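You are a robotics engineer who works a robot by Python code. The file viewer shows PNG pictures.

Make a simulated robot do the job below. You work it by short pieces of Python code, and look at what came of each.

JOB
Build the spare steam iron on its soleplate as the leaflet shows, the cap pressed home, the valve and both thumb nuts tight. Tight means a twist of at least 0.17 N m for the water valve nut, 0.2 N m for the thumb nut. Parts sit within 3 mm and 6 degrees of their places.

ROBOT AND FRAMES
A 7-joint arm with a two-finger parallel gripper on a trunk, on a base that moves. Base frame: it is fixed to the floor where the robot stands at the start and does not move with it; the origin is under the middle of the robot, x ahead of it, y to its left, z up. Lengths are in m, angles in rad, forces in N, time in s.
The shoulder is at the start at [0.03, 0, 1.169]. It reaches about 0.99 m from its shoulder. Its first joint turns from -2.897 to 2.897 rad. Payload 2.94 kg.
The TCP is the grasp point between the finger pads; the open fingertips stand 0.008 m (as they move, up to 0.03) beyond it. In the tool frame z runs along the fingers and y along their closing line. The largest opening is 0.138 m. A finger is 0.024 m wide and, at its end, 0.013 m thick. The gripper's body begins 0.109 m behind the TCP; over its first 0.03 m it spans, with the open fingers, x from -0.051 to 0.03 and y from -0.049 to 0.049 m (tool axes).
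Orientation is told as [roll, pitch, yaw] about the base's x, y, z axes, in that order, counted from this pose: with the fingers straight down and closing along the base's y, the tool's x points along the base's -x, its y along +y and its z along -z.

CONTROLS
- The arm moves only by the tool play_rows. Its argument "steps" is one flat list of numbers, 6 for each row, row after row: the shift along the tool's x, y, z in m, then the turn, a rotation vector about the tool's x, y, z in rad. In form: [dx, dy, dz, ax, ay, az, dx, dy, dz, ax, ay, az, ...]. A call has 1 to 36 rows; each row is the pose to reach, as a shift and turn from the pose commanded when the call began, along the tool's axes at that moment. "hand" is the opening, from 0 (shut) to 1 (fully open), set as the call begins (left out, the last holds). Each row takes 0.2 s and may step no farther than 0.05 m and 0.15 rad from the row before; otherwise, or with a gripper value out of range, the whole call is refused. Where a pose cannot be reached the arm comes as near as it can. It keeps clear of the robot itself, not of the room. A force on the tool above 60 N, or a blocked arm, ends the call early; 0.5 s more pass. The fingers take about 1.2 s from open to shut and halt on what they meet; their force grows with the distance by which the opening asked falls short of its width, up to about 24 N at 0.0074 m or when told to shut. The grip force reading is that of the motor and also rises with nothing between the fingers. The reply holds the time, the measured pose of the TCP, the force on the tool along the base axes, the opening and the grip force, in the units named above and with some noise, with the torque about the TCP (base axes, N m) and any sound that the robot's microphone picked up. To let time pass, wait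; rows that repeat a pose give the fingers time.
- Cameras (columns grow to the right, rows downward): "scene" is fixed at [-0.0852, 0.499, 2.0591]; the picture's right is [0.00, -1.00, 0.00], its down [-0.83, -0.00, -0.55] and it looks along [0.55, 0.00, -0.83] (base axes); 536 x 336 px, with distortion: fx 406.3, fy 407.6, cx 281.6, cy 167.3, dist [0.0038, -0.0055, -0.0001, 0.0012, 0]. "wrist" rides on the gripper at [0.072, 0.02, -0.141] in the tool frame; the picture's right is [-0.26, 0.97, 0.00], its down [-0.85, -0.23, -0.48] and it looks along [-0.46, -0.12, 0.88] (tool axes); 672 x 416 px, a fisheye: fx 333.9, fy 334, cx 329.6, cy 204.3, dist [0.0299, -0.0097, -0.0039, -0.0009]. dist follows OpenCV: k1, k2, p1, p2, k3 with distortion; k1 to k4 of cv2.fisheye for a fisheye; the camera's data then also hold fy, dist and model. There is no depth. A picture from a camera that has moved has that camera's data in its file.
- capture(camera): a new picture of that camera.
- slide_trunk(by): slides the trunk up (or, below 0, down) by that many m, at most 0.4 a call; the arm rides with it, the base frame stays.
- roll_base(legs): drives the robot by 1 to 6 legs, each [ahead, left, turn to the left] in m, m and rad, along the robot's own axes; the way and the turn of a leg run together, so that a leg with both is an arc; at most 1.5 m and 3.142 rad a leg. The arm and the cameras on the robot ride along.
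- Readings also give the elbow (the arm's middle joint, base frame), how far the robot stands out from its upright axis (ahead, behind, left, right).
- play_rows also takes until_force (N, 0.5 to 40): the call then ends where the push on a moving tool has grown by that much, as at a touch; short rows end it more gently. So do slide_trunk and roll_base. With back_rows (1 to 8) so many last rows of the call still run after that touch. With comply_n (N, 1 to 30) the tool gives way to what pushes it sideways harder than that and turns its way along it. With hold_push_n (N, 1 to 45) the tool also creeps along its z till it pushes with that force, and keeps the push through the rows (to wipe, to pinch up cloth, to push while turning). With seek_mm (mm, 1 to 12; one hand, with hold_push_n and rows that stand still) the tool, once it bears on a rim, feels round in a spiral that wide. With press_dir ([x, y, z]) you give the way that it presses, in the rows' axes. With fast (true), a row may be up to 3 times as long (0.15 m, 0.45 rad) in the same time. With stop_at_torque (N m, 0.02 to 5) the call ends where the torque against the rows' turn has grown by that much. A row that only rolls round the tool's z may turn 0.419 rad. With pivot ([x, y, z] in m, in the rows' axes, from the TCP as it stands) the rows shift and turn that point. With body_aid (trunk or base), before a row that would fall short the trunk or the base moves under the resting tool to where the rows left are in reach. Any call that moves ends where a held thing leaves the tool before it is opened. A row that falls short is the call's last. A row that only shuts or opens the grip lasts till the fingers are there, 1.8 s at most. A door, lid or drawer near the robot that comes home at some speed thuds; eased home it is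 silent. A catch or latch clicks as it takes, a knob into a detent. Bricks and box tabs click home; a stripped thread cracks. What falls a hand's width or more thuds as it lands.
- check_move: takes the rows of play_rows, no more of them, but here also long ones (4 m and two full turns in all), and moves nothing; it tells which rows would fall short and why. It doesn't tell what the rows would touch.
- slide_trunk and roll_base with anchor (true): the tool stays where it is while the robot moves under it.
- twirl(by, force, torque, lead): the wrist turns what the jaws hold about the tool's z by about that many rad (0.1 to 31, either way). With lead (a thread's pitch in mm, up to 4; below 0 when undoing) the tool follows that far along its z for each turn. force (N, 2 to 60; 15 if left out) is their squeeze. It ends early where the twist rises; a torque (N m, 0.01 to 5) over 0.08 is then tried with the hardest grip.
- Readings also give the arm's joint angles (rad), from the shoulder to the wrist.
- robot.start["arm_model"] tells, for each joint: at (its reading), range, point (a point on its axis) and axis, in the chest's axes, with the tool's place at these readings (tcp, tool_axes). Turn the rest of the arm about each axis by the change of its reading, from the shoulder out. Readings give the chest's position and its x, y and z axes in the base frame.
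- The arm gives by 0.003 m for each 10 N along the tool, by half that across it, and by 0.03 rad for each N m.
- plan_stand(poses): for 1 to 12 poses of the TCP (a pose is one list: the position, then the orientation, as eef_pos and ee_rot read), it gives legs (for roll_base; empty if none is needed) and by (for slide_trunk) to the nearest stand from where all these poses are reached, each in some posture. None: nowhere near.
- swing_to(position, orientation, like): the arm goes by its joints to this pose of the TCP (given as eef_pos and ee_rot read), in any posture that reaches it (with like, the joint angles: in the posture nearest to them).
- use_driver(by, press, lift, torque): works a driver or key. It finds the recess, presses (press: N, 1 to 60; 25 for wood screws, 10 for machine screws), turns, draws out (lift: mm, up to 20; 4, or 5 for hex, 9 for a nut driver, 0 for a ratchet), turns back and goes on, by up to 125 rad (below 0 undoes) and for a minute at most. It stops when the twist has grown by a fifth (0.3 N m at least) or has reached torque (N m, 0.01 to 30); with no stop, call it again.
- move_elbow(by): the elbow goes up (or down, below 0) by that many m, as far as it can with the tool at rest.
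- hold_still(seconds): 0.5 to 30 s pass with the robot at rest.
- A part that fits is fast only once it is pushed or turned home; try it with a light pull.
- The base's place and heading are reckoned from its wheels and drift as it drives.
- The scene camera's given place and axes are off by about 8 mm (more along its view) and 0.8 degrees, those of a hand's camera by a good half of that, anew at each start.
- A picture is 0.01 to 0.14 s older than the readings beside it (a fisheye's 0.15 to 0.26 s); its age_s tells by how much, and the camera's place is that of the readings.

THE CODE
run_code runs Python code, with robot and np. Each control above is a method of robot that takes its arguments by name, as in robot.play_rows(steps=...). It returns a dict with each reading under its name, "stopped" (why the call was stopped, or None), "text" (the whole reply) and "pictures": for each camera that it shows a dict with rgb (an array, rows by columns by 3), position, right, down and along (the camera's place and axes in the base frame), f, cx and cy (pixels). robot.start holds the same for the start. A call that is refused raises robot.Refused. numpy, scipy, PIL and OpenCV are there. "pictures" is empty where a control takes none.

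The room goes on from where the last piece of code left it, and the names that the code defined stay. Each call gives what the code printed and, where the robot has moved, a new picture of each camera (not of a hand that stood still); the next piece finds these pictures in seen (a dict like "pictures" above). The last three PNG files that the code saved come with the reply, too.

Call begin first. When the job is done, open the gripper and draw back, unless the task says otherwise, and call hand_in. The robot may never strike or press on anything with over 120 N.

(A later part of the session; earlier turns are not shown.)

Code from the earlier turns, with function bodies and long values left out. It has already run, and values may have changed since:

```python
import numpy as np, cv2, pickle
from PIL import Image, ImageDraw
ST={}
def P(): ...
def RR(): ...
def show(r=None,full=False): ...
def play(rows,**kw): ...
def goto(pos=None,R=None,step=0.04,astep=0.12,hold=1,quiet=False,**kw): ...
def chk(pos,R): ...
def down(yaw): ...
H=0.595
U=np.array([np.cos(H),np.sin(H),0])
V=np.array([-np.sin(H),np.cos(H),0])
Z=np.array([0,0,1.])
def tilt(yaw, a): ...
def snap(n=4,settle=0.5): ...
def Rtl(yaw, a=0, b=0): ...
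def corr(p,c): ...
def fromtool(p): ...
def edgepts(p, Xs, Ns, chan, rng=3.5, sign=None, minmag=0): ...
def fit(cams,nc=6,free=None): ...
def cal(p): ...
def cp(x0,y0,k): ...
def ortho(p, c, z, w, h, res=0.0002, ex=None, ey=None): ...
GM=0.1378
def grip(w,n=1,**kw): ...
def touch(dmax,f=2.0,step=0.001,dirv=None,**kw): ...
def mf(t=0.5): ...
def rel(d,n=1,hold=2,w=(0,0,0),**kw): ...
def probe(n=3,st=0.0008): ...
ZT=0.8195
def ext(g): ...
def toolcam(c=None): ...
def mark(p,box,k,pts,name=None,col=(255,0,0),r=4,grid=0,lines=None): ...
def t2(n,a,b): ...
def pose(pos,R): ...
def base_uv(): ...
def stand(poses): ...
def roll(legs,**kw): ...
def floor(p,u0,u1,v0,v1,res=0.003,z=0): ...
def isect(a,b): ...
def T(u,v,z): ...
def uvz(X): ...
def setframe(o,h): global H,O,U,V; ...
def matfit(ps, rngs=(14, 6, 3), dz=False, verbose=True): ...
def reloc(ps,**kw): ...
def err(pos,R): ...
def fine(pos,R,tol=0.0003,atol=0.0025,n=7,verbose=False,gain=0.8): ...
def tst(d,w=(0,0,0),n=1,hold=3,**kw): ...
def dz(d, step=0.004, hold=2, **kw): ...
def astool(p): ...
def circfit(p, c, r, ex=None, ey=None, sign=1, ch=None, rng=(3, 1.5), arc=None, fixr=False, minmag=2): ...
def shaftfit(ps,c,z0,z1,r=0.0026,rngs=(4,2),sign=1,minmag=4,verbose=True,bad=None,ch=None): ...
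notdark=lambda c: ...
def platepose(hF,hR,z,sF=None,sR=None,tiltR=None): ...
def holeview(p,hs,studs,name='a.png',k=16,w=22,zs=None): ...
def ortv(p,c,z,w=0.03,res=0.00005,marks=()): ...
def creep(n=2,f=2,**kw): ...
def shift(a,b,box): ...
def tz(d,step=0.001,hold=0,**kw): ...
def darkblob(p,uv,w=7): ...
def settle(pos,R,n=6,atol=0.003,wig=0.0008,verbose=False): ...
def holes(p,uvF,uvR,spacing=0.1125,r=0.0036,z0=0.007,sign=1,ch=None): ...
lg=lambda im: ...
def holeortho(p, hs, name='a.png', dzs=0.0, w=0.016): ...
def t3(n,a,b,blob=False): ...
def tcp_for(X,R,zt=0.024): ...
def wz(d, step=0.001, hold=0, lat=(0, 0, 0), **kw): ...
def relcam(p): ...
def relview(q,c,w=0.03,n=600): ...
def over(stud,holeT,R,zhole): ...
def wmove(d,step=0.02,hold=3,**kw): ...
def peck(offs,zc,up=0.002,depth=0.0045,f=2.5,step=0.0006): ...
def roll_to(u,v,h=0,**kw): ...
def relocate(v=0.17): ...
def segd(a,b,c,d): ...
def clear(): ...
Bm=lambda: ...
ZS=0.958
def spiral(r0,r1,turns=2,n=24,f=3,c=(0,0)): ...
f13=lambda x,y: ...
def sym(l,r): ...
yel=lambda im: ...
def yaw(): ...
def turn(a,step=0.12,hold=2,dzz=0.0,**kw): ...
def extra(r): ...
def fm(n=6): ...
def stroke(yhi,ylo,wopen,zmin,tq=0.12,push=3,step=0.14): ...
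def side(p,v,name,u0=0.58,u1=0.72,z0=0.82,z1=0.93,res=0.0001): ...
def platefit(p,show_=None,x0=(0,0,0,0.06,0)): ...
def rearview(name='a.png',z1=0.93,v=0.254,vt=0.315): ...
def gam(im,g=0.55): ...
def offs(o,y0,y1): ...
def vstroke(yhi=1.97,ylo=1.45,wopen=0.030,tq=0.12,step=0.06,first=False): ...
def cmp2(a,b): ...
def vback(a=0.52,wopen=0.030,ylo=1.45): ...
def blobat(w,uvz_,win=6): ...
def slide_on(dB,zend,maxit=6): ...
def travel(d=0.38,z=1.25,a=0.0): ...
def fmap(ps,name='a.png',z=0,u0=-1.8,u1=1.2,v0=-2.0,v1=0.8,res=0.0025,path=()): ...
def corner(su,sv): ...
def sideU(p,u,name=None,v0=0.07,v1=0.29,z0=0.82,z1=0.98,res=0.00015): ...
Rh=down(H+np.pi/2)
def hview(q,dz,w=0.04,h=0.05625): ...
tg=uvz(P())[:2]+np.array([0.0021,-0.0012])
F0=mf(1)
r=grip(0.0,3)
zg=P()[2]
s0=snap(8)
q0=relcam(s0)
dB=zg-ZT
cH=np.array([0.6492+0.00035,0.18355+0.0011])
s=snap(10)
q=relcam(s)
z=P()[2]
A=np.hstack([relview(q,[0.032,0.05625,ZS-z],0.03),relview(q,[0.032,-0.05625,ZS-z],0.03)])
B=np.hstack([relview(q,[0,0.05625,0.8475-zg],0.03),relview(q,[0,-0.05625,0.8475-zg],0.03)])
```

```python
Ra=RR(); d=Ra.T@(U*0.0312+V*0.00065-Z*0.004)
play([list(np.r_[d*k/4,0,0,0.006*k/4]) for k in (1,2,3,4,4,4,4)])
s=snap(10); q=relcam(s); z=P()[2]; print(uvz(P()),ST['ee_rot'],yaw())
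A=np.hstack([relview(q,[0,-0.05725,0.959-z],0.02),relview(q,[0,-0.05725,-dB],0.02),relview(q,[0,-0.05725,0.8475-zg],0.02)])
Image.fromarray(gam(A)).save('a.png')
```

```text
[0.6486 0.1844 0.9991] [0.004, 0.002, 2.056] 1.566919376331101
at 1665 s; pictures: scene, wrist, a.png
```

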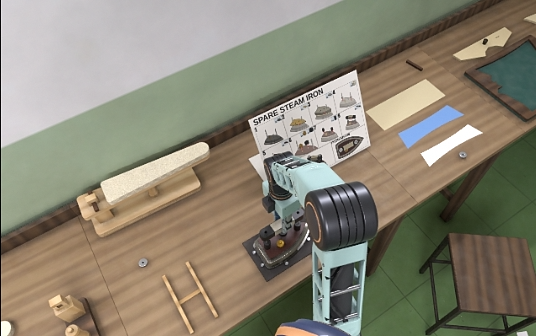

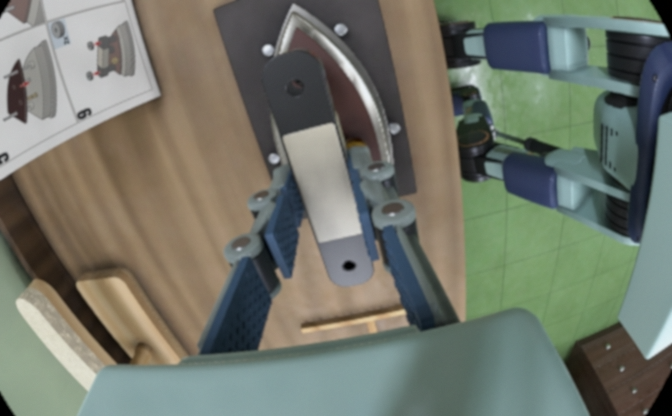

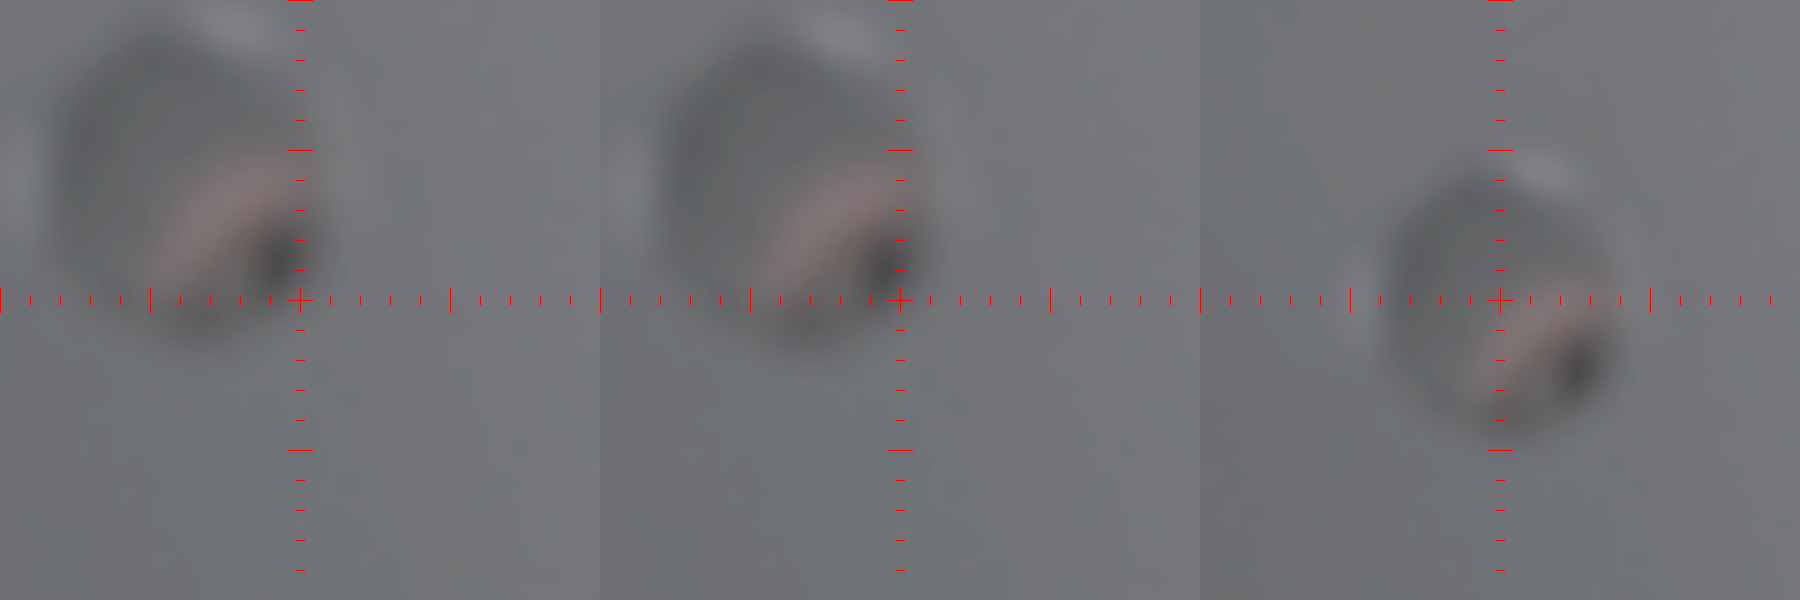

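```python
r=wz(0.016,0.001,until_force=2.5); print(P()[2]-dB)
s=snap(6); q=relcam(s)
Image.fromarray(hview(q,0.8475-zg)).save('a.png'); print(fm(3))
```

```text
wz [0.6493 0.1851 0.9838] F [0.8, 0.5, -1.6] M [0.03, -0.02, 0.01] gap 0.0301 
0.9457
[-0.093 -0.22  -1.547  0.003  0.023  0.003]
at 1671 s; pictures: scene, wrist, a.png
```

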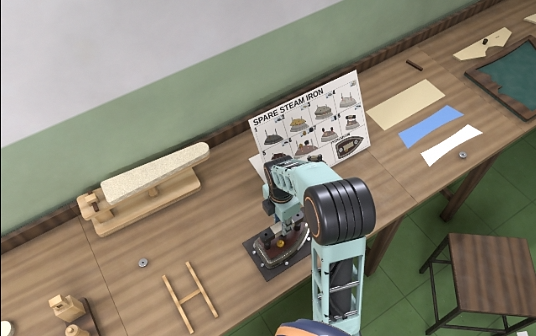

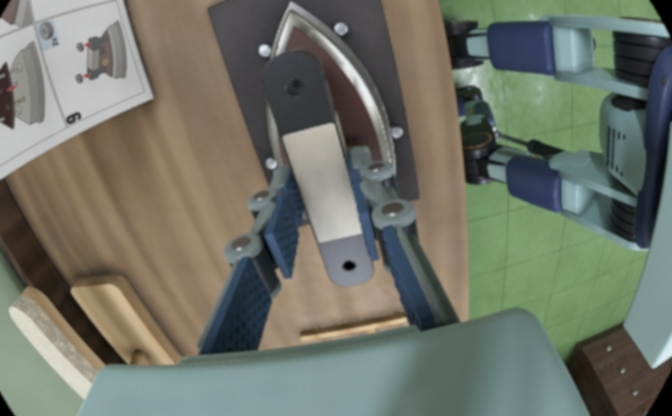

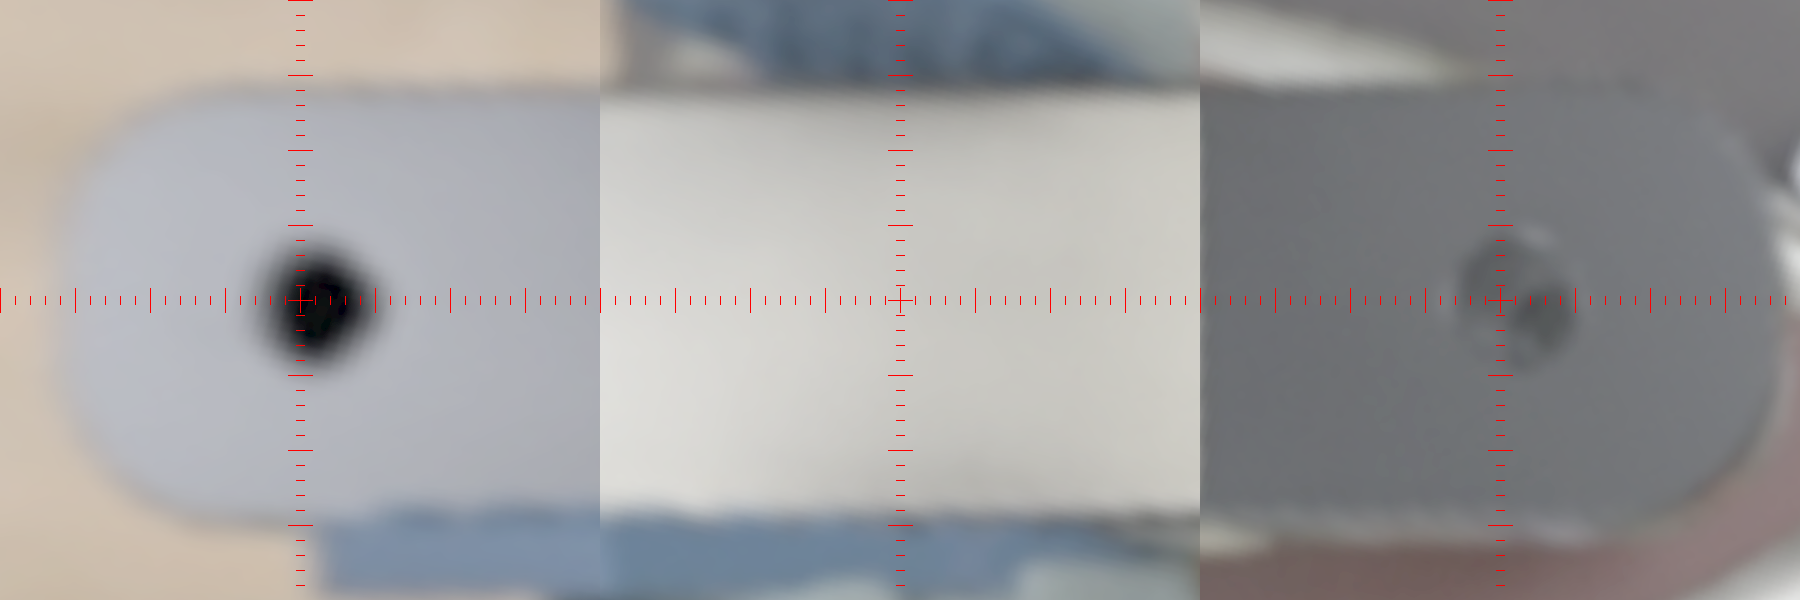

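```python
r=wz(0.034,0.001,until_force=3); print(P()[2]-dB,extra(r))
s=snap(6); q=relcam(s)
Image.fromarray(hview(q,0.8475-zg)).save('a.png'); print(fm(3))
```

```text
wz [0.6495 0.1846 0.9557] F [0.8, -1.0, 0.2] M [0.06, 0.02, -0.02] gap 0.0301 stopped in row 31: the force on the tool changed by as much 
0.9176 
[-0.017  0.463  0.28   0.047  0.023 -0.003]
at 1679 s; pictures: scene, wrist, a.png
```

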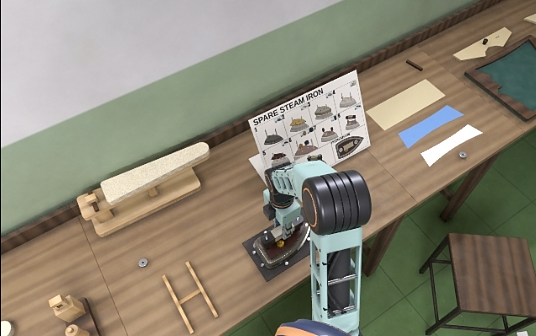

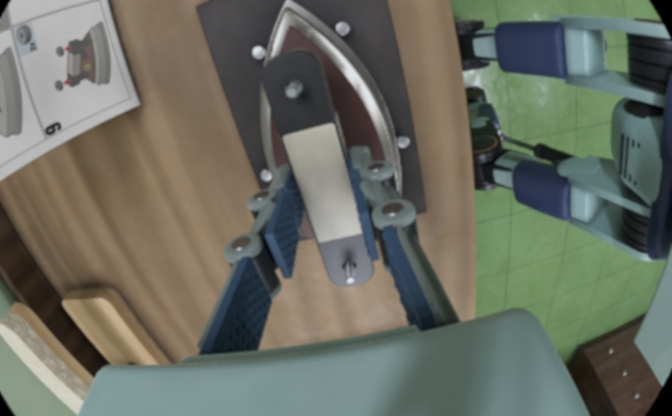

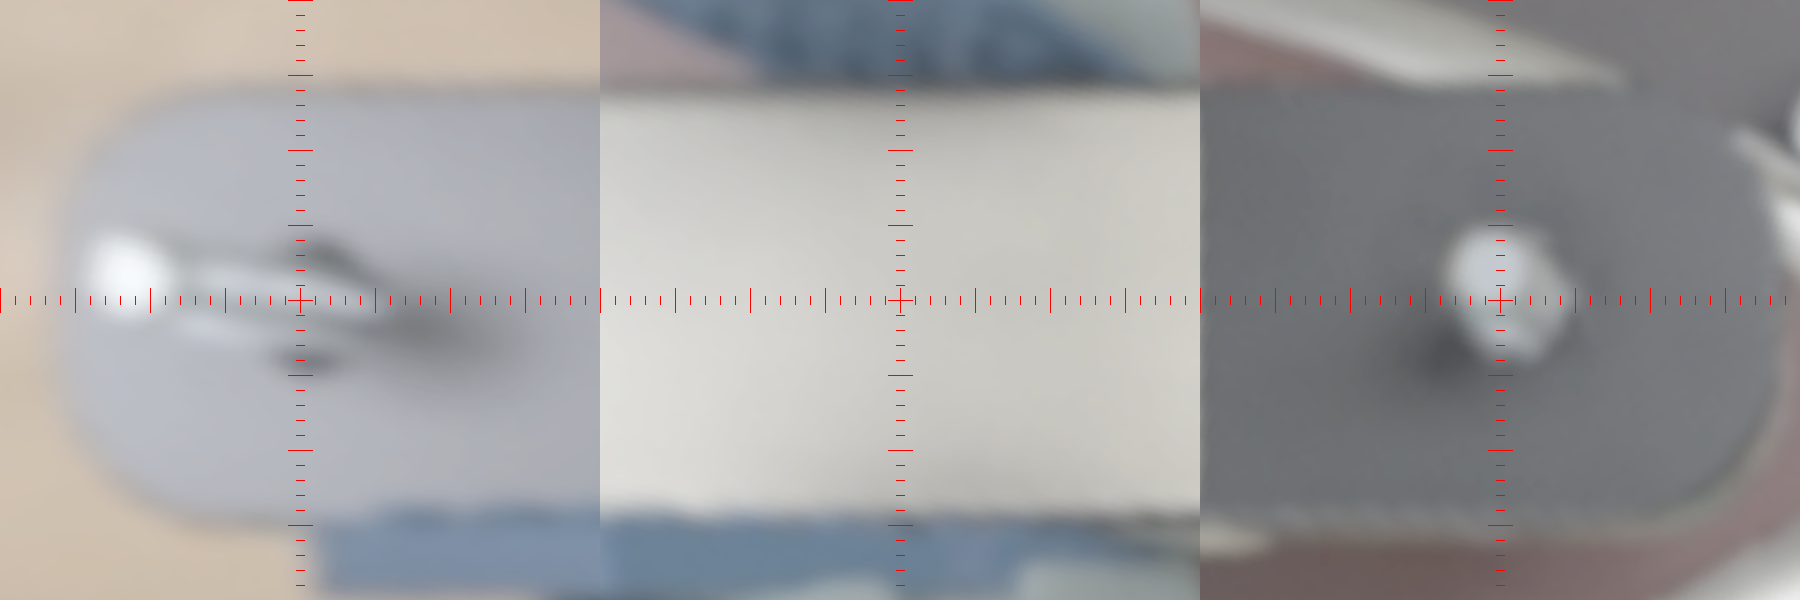

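```python
r=grip(0.045,3); print(extra(r))
r=wz(-0.07,0.008); print(extra(r))
s=snap(8); q=relcam(s); z=P()[2]; print(uvz(P()))
Image.fromarray(hview(q,0.9445-z)).save('b.png')
Rn=down(H+0.5)
goto(T(0.80,0.52,1.02),Rn,quiet=True)
goto(T(0.8415,0.5855,0.90),Rn,step=0.015,until_force=3,quiet=True)
settle(T(0.8415,0.5855,0.88),Rn,3)
s=snap(10); q=relcam(s); z=P()[2]; print(uvz(P()),yaw())
Image.fromarray(np.hstack([gam(relview(q,[0,0,0.831-z],0.05)),gam(relview(q,[0,0,ZT-z],0.05))])).save('a.png')
```

```text
wz [0.6487 0.1848 1.0252] F [-0.2, 0.4, -0.4] M [-0.01, -0.04, 0.02] gap 0.0451 

[0.6482 0.1843 1.0253]
settled; rot err [-3.6 -0.  -4.9] res [-0.7 -0.2 -0.7]
[0.8424 0.5857 0.88  ] 0.5049193763311006
at 1700 s; pictures: scene, wrist, b.png, a.png
```

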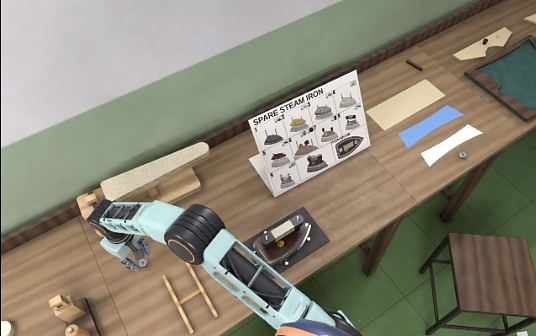

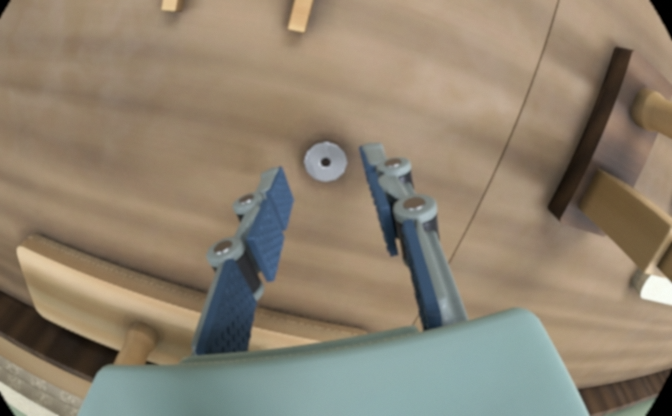

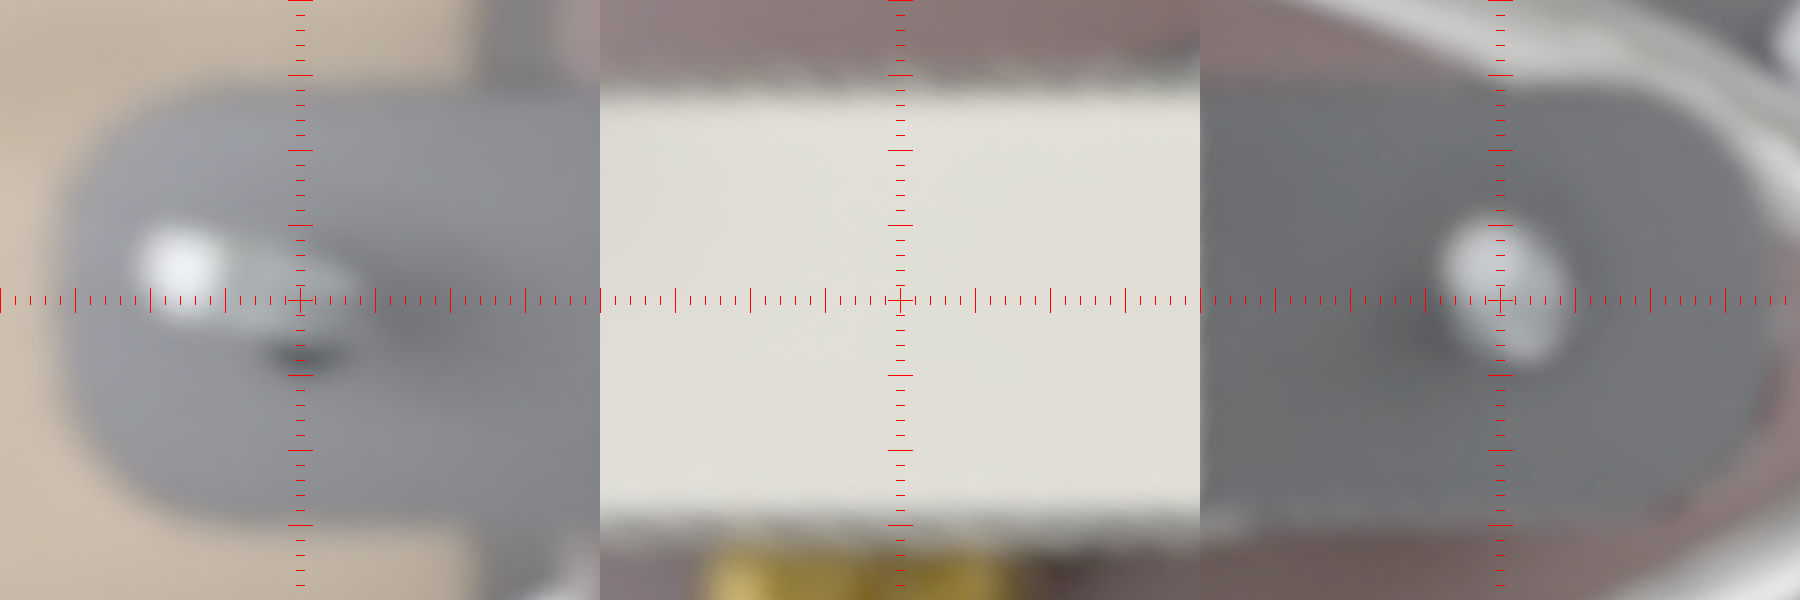

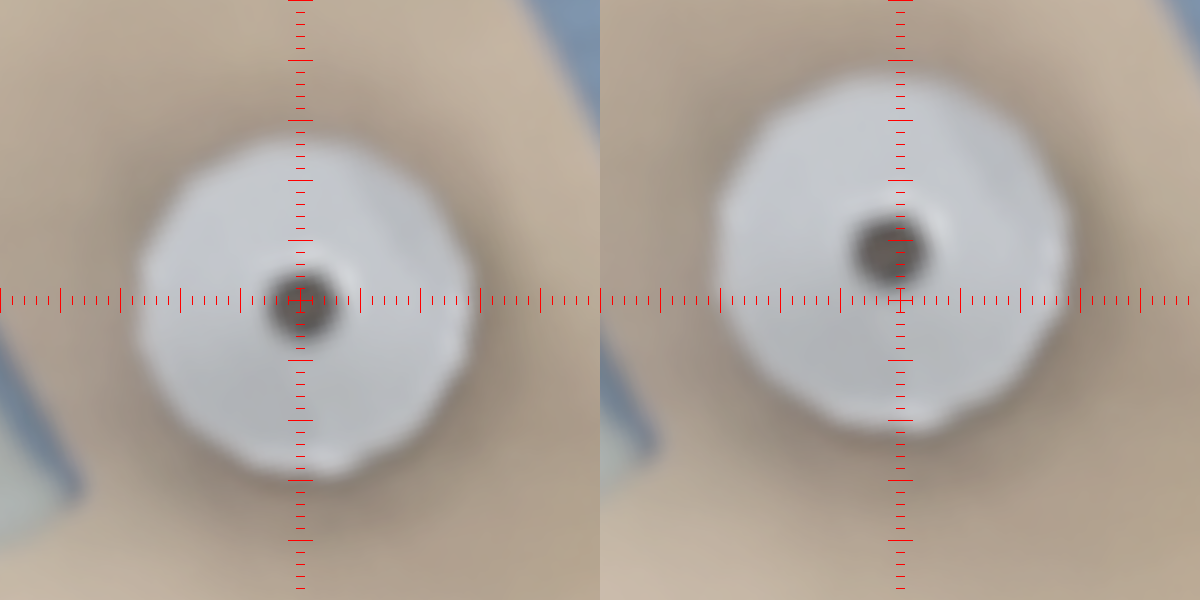

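```python
tg=uvz(P())[:2]+np.array([-0.0005,-0.0002])
goto(T(*tg,0.855),Rn,step=0.004,until_force=3,quiet=True)
settle(T(*tg,0.8520),Rn,4)
r=grip(0.0,3); show(r); zg=P()[2]; Rg=RR(); print(mf(),zg,ST['ee_rot'])
wz(-0.03,0.005,hold=2)
s=snap(10); q=relcam(s); dB=zg-ZT
A=np.hstack([gam(relview(q,[0,0,0.831-zg],0.04)),gam(relview(q,[0,0,-dB],0.04))])
Image.fromarray(A).save('b.png')
Rt=down(H+1.6)
goto(T(0.80,0.52,1.03),Rn,quiet=True)
goto(T(0.649,0.240+0.02,1.03),Rt,quiet=True)
goto(T(0.649,0.240+0.02,ZS+dB+0.007),Rt,step=0.01,until_force=3,quiet=True)
settle(T(0.649,0.240+0.02,ZS+dB+0.007),Rt,4)
s=snap(10); q=relcam(s); z=P()[2]; print(uvz(P()),ST['ee_rot'],yaw())
Image.fromarray(np.hstack([gam(relview(q,[0,-0.02,0.959-z],0.03)),gam(relview(q,[0,-0.02,0.9455-z],0.04)),gam(relview(q,[0,0,0.831-zg],0.04))])).save('a.png')
```

```text
settled; rot err [-1.9 -1.1  2.1] res [ 0.35 -1.1   0.5 ]
t 1711.5 pos [0.5376, 0.9148, 0.8524] rot [-0.004, -0.007, 0.989] F [-0.4, -0.6, 0.0] M [0.01, 0.01, 0.0] gap 0.0249 gf 23.7 stop None
    mean force: [-0.01, 0.2, -0.07] | joints allow a turn about the tool's z of: [3.491, -3.491]
[0.08 0.19 0.54] 0.8524 [-0.003, -0.004, 0.99]
wz [0.8433 0.5843 0.8824] F [-0.22, -0.29, -0.19] M [-0.01, -0.02, -0.01] gap 0.0249 
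settled; rot err [-0.5  0.9  1.1] res [-1.75  0.75 -0.55]
[0.6498 0.2596 0.9976] [-0.001, 0.0, 2.088] 1.598919376331101
at 1728 s; pictures: scene, wrist, b.png, a.png
```

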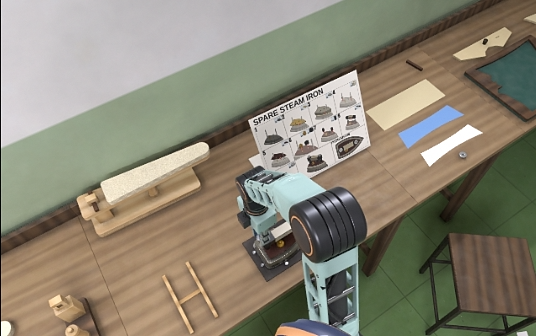

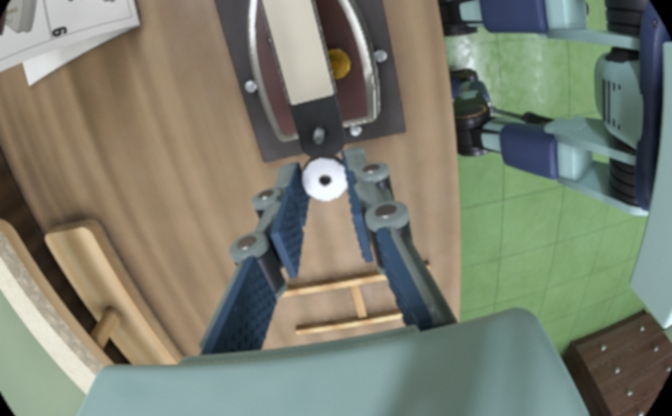

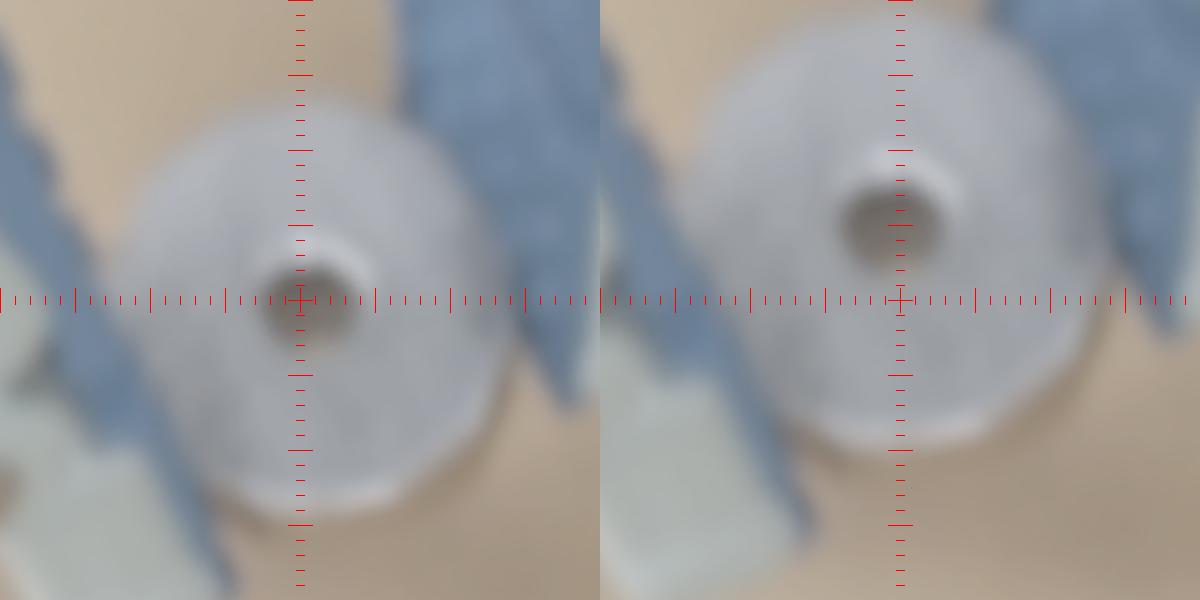

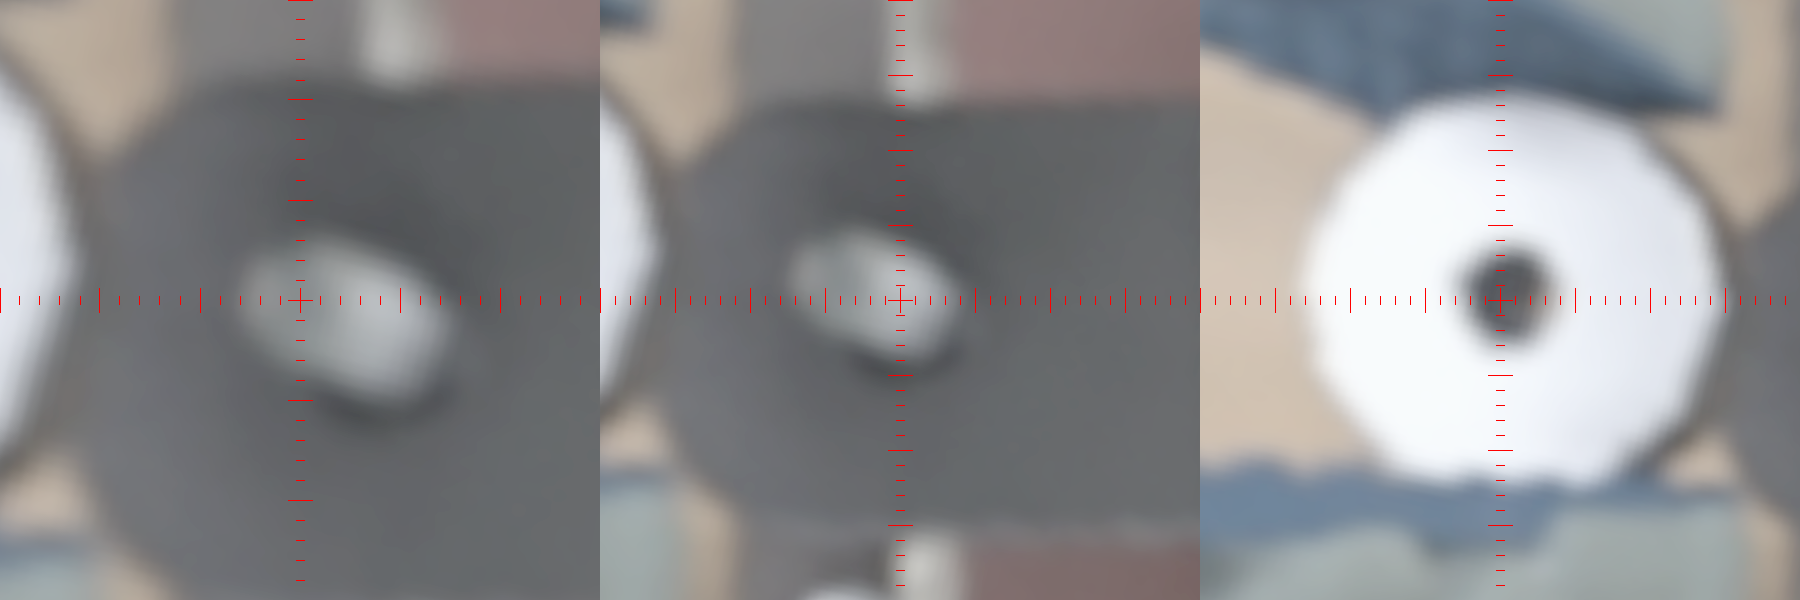

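```python
wmove([-0.0002,-0.0191,-0.002])
s=snap(6); q=relcam(s); z=P()[2]; print(uvz(P()))
A=gam(relview(q,[0,0,0.9455-z],0.05))
r=wz(0.016,0.0007,until_force=2.5); print(P()[2]-dB,extra(r))
s=snap(6); q=relcam(s); z=P()[2]
Image.fromarray(np.hstack([A,gam(relview(q,[0,0,0.831-zg],0.04))])).save('a.png')
```

```text
[0.6483 0.2408 0.9959]
wz [0.6497 0.2421 0.9801] F [-0.9, 0.5, 0.1] M [0.03, 0.0, -0.01] gap 0.0249 stopped in row 23: the force on the tool changed by as much 
0.9471999999999999
at 1735 s; pictures: scene, wrist, a.png
```

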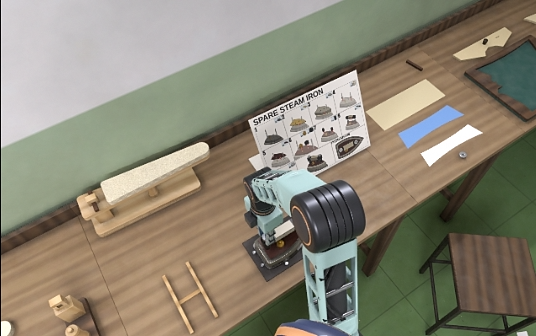

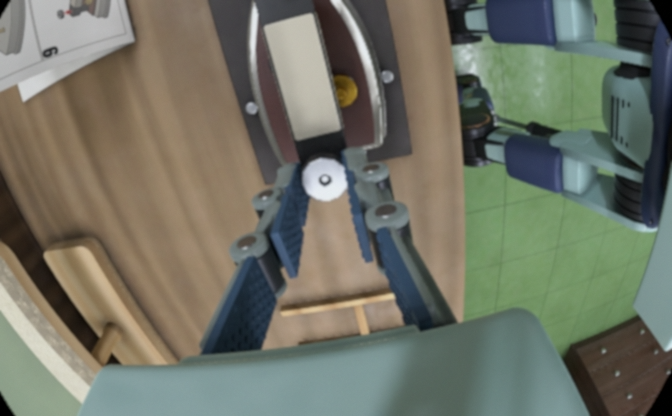

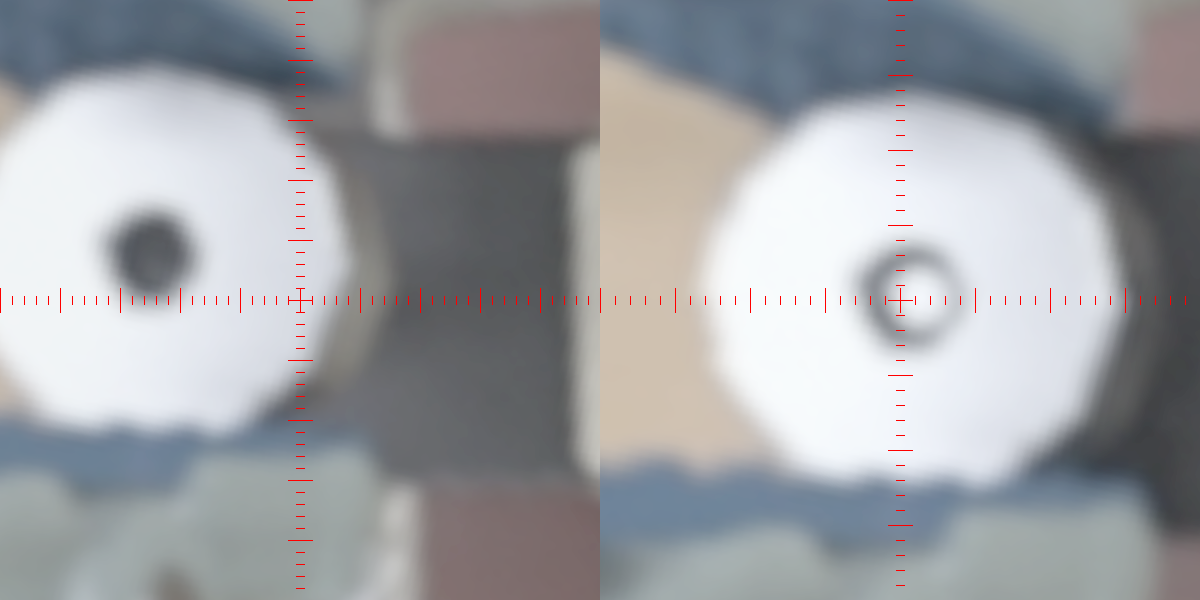

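```python
creep(2,3)
z0=P()[2]
r=turn(3.6,step=0.15,hold=2,hold_push_n=3,stop_at_torque=0.12); print((P()[2]-z0)*1000)
print(fm(3))
```

```text
creep [0.6497 0.2421 0.9801] d [-0. -0.  0.] F [-0.22, 2.5, 1.1] M [0.09, 0.07, -0.02] None
turn [0.6492 0.2405 0.9792] yaw -1.998 F [0.06, 0.82, 2.1] M [0.0, 0.0, 0.04] gap 0.0249  
-0.9000000000000119
[ 0.1    0.843  3.317  0.    -0.003  0.027]
at 1743 s; pictures: scene, wrist
```

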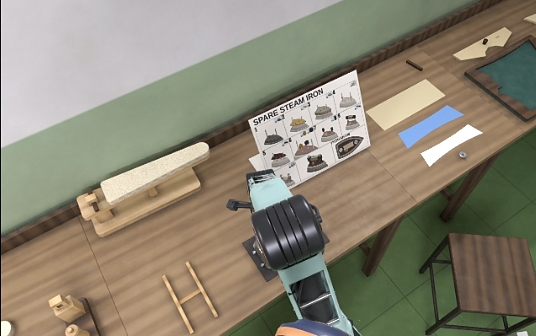

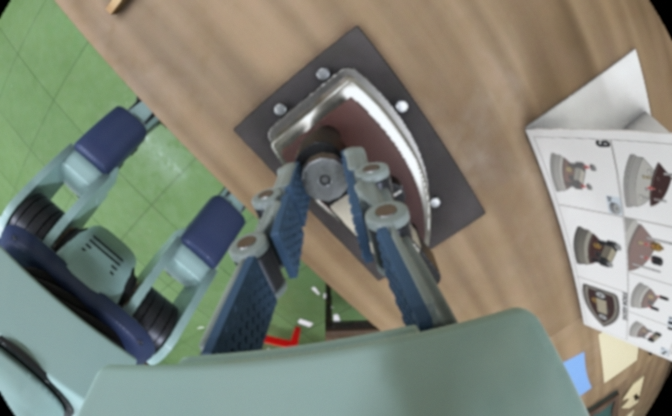

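```python
r=wz(-0.004,0.0004,until_force=6); print(extra(r),fm(2))
```

```text
wz [0.6492 0.2405 0.9792] F [-0.2, -0.7, -1.4] M [-0.01, -0.01, -0.01] gap 0.0249 stopped in row 8: the force on the tool changed by as much a
 [-0.295 -0.355 -0.325 -0.02   0.    -0.045]
at 1746 s; pictures: scene, wrist
```

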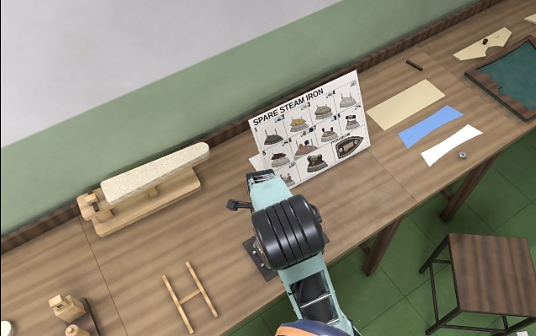

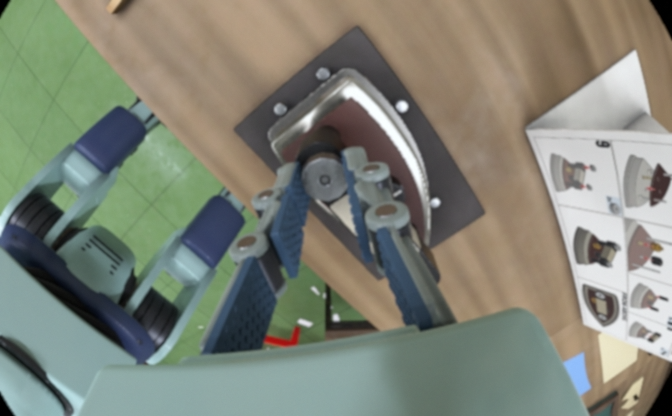

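```python
def regrip(n30,wopen=0.036):
    F=mf(); lat=np.r_[F[:2],0]/9000 if np.hypot(*F[:2])>1.5 else np.zeros(3)
    play([list(np.r_[RR().T@(lat+Z*F[2]/3500*(abs(F[2])>1.5)),0,0,0])]); grip(wopen,2)
    a=-n30*np.pi/6; n=max(1,int(np.ceil(abs(a)/0.3))); r=play([[0,0,0,0,0,a*(i+1)/n] for i in range(n)]+[[0,0,0,0,0,a]])
    if r['stopped']: show(r); return r
    r=grip(0.0,3); e=extra(r)
    if e: print('grip',e)
    return r
tot=3.6
for k in range(3):
    regrip(7); y0=yaw()
    r=turn(3.665,step=0.12,hold=2,dzz=0.0005,stop_at_torque=0.09); tot+=y0-yaw()
    if r['stopped'] or extra(r): break
print(tot,fm(4))
```

```text
turn [0.6501 0.2409 0.9788] yaw -2.001 F [-0.43, 3.22, -0.14] M [0.06, -0.02, 0.01] gap 0.0267  
turn [0.6495 0.2403 0.9777] yaw -1.999 F [0.49, -0.53, -0.17] M [0.0, 0.02, -0.01] gap 0.0267  
turn [0.65   0.2408 0.9773] yaw -1.998 F [-0.85, -0.65, -0.05] M [0.0, 0.0, -0.03] gap 0.0245  
14.607 [-0.615 -0.54   0.015 -0.018 -0.008 -0.032]
at 1786 s; pictures: scene, wrist
```

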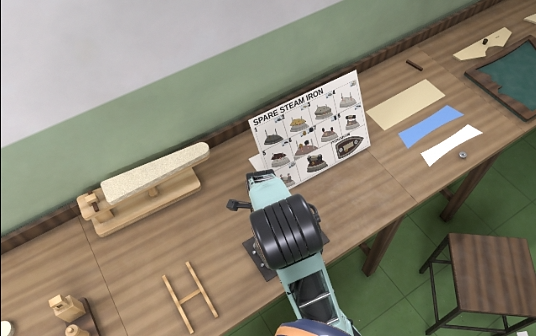

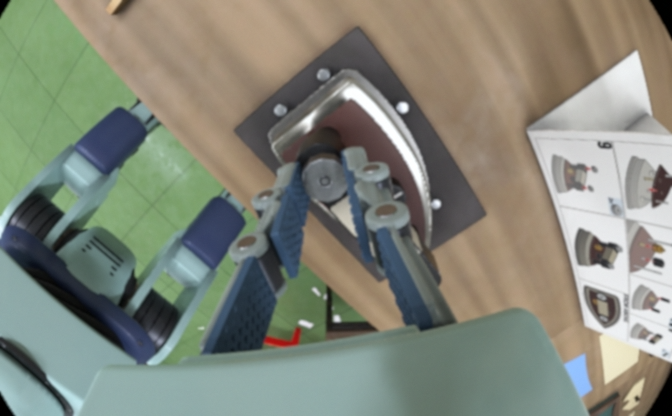

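```python
for k in range(3):
    regrip(7); y0=yaw()
    r=turn(3.665,step=0.12,hold=2,dzz=0.0001,stop_at_torque=0.09); tot+=y0-yaw()
    if r['stopped'] or extra(r): break
print(tot,fm(4))
s=snap(6); q=relcam(s); z=P()[2]
Image.fromarray(gam(relview(q,[0,0,0.957-z],0.05))).save('a.png')
```

```text
turn [0.6498 0.2408 0.9768] yaw -2.003 F [0.19, -2.69, -0.04] M [0.0, 0.02, 0.05] gap 0.0268  
turn [0.65   0.2409 0.9767] yaw -1.998 F [-0.03, -0.16, -0.01] M [0.0, -0.01, -0.05] gap 0.0265  
turn [0.6491 0.2402 0.9763] yaw -1.299 F [0.1, -0.4, 0.2] M [0.02, 0.01, -0.09] gap 0.0251 stopped in row 27: the torque grew by the amount asked; the commanded pose is no 
24.913 [-0.065 -0.092  0.032 -0.055 -0.01  -0.025]
at 1829 s; pictures: scene, wrist, a.png
```

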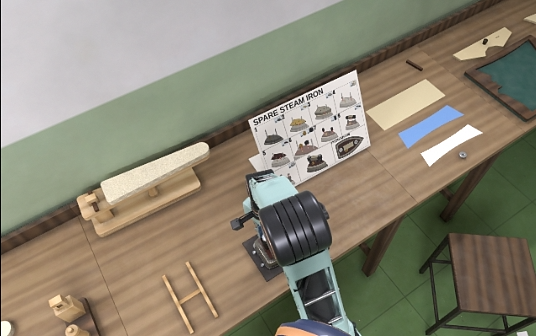

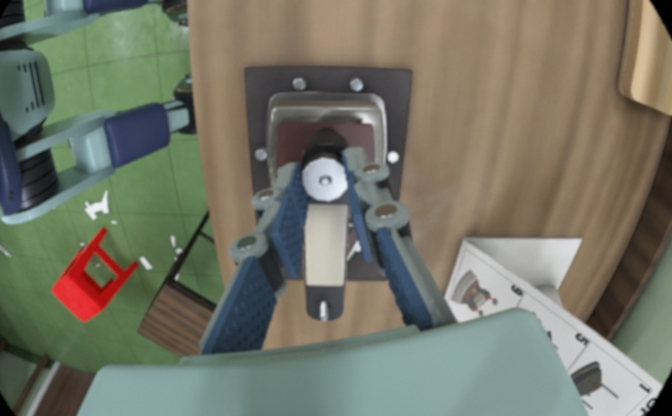

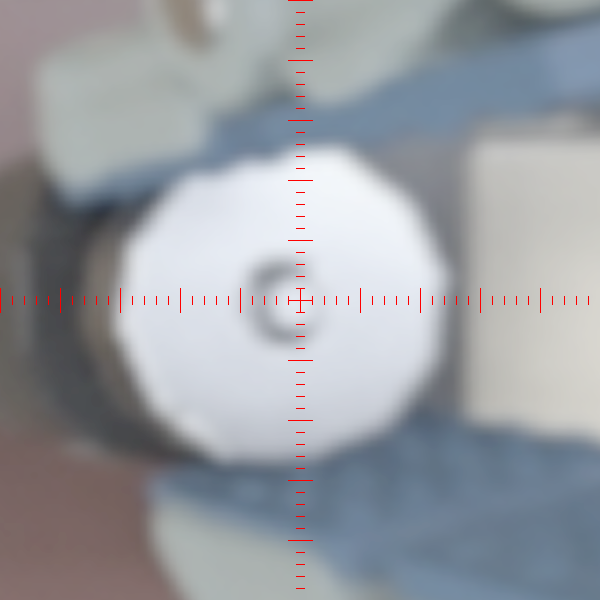

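```python
def ramp(lim,da=0.06,nmax=10,n=3):
    for k in range(nmax):
        r=play([[0,0,0,0,0,da/2],[0,0,0,0,0,da],[0,0,0,0,0,da]]); e=extra(r); f=fm(n)
        print('yaw',round(yaw(),3),'F',f[:3],'Mz',f[5],'gap',ST['finger_gap'],e,r['stopped'] or '')
        if f[5]>lim or r['stopped'] or 'heard' in e: break
    return f[5]
ramp(0.11)
```

```text
yaw -1.356 F [ 0.03  -0.08   0.093] Mz 0.03 gap 0.0251  
yaw -1.417 F [-0.13   0.103  0.273] Mz 0.023 gap 0.0251  
yaw -1.477 F [-0.003 -0.393 -0.023] Mz 0.023 gap 0.0251  
yaw -1.536 F [-0.147  0.21   0.053] Mz 0.047 gap 0.0251  
yaw -1.594 F [-0.05   0.057 -0.067] Mz 0.063 gap 0.0251  
yaw -1.657 F [ 0.157 -0.29   0.173] Mz 0.057 gap 0.0251  
yaw -1.714 F [-0.12   0.06   0.123] Mz 0.05 gap 0.0251  
yaw -1.775 F [-0.18  -0.043  0.23 ] Mz 0.07 gap 0.0251  
yaw -1.84 F [-0.197  0.073  0.1  ] Mz 0.04 gap 0.0251  
yaw -1.897 F [-0.033 -0.077  0.057] Mz 0.063 gap 0.0251
at 1851 s; pictures: scene, wrist
```

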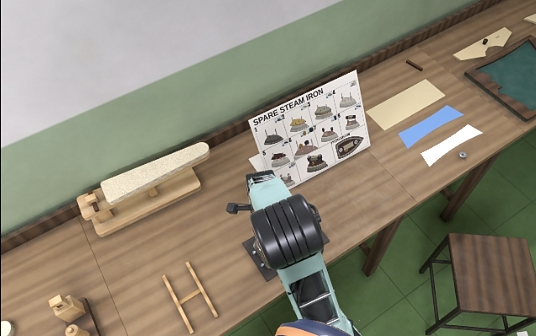

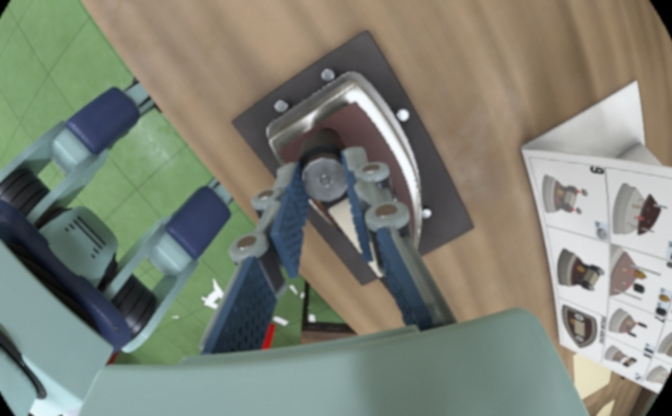

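```python
grip(0.04,2); wz(-0.06,0.01)
goto(T(0.65,0.24,1.08),down(H-0.5),astep=0.14,quiet=True)
grip(GM)
roll_to(0.275,0.06,base_uv()[2])
ps=[]
for u_,v_,z_ in ((0.70,0.18,1.06),(0.69,0.17,1.04)):
    goto(T(u_,v_,z_),Rtl(H,-0.2),astep=0.14,quiet=True); ps.append(cal(snap()))
reloc(ps); print(base_uv())
Rn=down(H-1.15)
print(chk(T(0.565,-0.565,0.852),Rn)[:200])
goto(T(0.64,-0.1,1.08),down(H-0.4),quiet=True)
goto(T(0.58,-0.45,1.02),Rn,quiet=True); grip(0.048)
goto(T(0.565,-0.565,0.92),Rn,step=0.02,quiet=True)
s=snap(10); q=relcam(s); z=P()[2]; print(uvz(P()),yaw())
Image.fromarray(gam(relview(q,[0,0,0.831-z],0.08))).save('a.png')
```

```text
wz [0.6483 0.2407 1.0355] F [0.2, 0.0, -0.3] M [0.02, -0.04, -0.01] gap 0.0402 
dt 2.8 [0.2718 0.0618 0.0539] None [0.45, 0.283, 0.288, 0.283]
mat: du,dv mm [-0.94 -1.74] dth -0.004 dz 0.0 n [60 60 60 60] rms 0.35
[0.2733 0.0617 0.0579]
every row is in reach
[ 0.5623 -0.5669  0.9213] -1.1500544985858638
at 1873 s; pictures: scene, wrist, a.png
```

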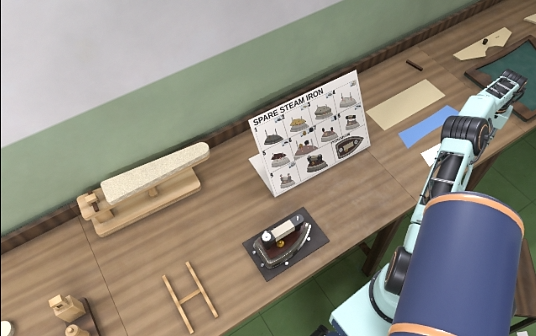

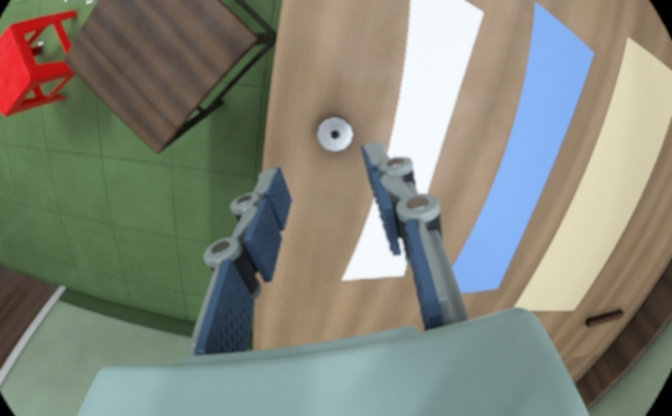

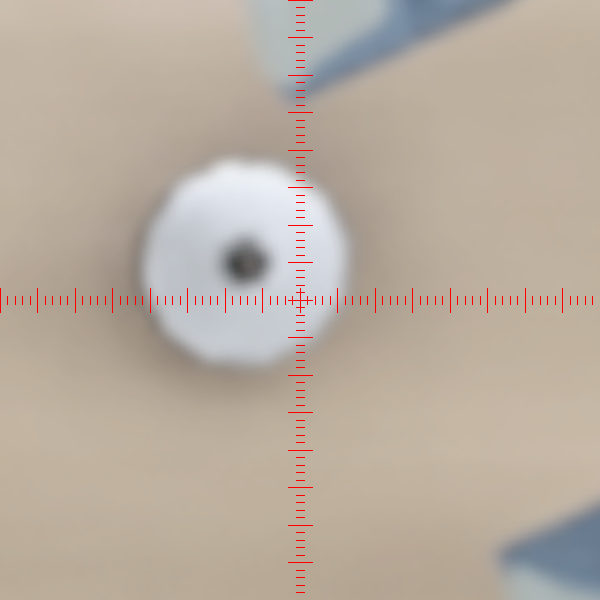

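```python
tg=uvz(P())[:2]+np.array([0.0049,0.0073]); Rn=down(H-1.05)
goto(T(*tg,0.885),Rn,step=0.01,until_force=3,quiet=True)
settle(T(*tg,0.875),Rn,3)
s=snap(10); q=relcam(s); z=P()[2]; print(uvz(P()),yaw())
Image.fromarray(gam(relview(q,[0,0,0.831-z],0.05))).save('a.png')
```

```text
settled; rot err [-2.3  3.8  1.1] res [-0.1  1.6 -0.3]
[ 0.5674 -0.5611  0.8744] -1.0510544985858639
at 1883 s; pictures: scene, wrist, a.png
```

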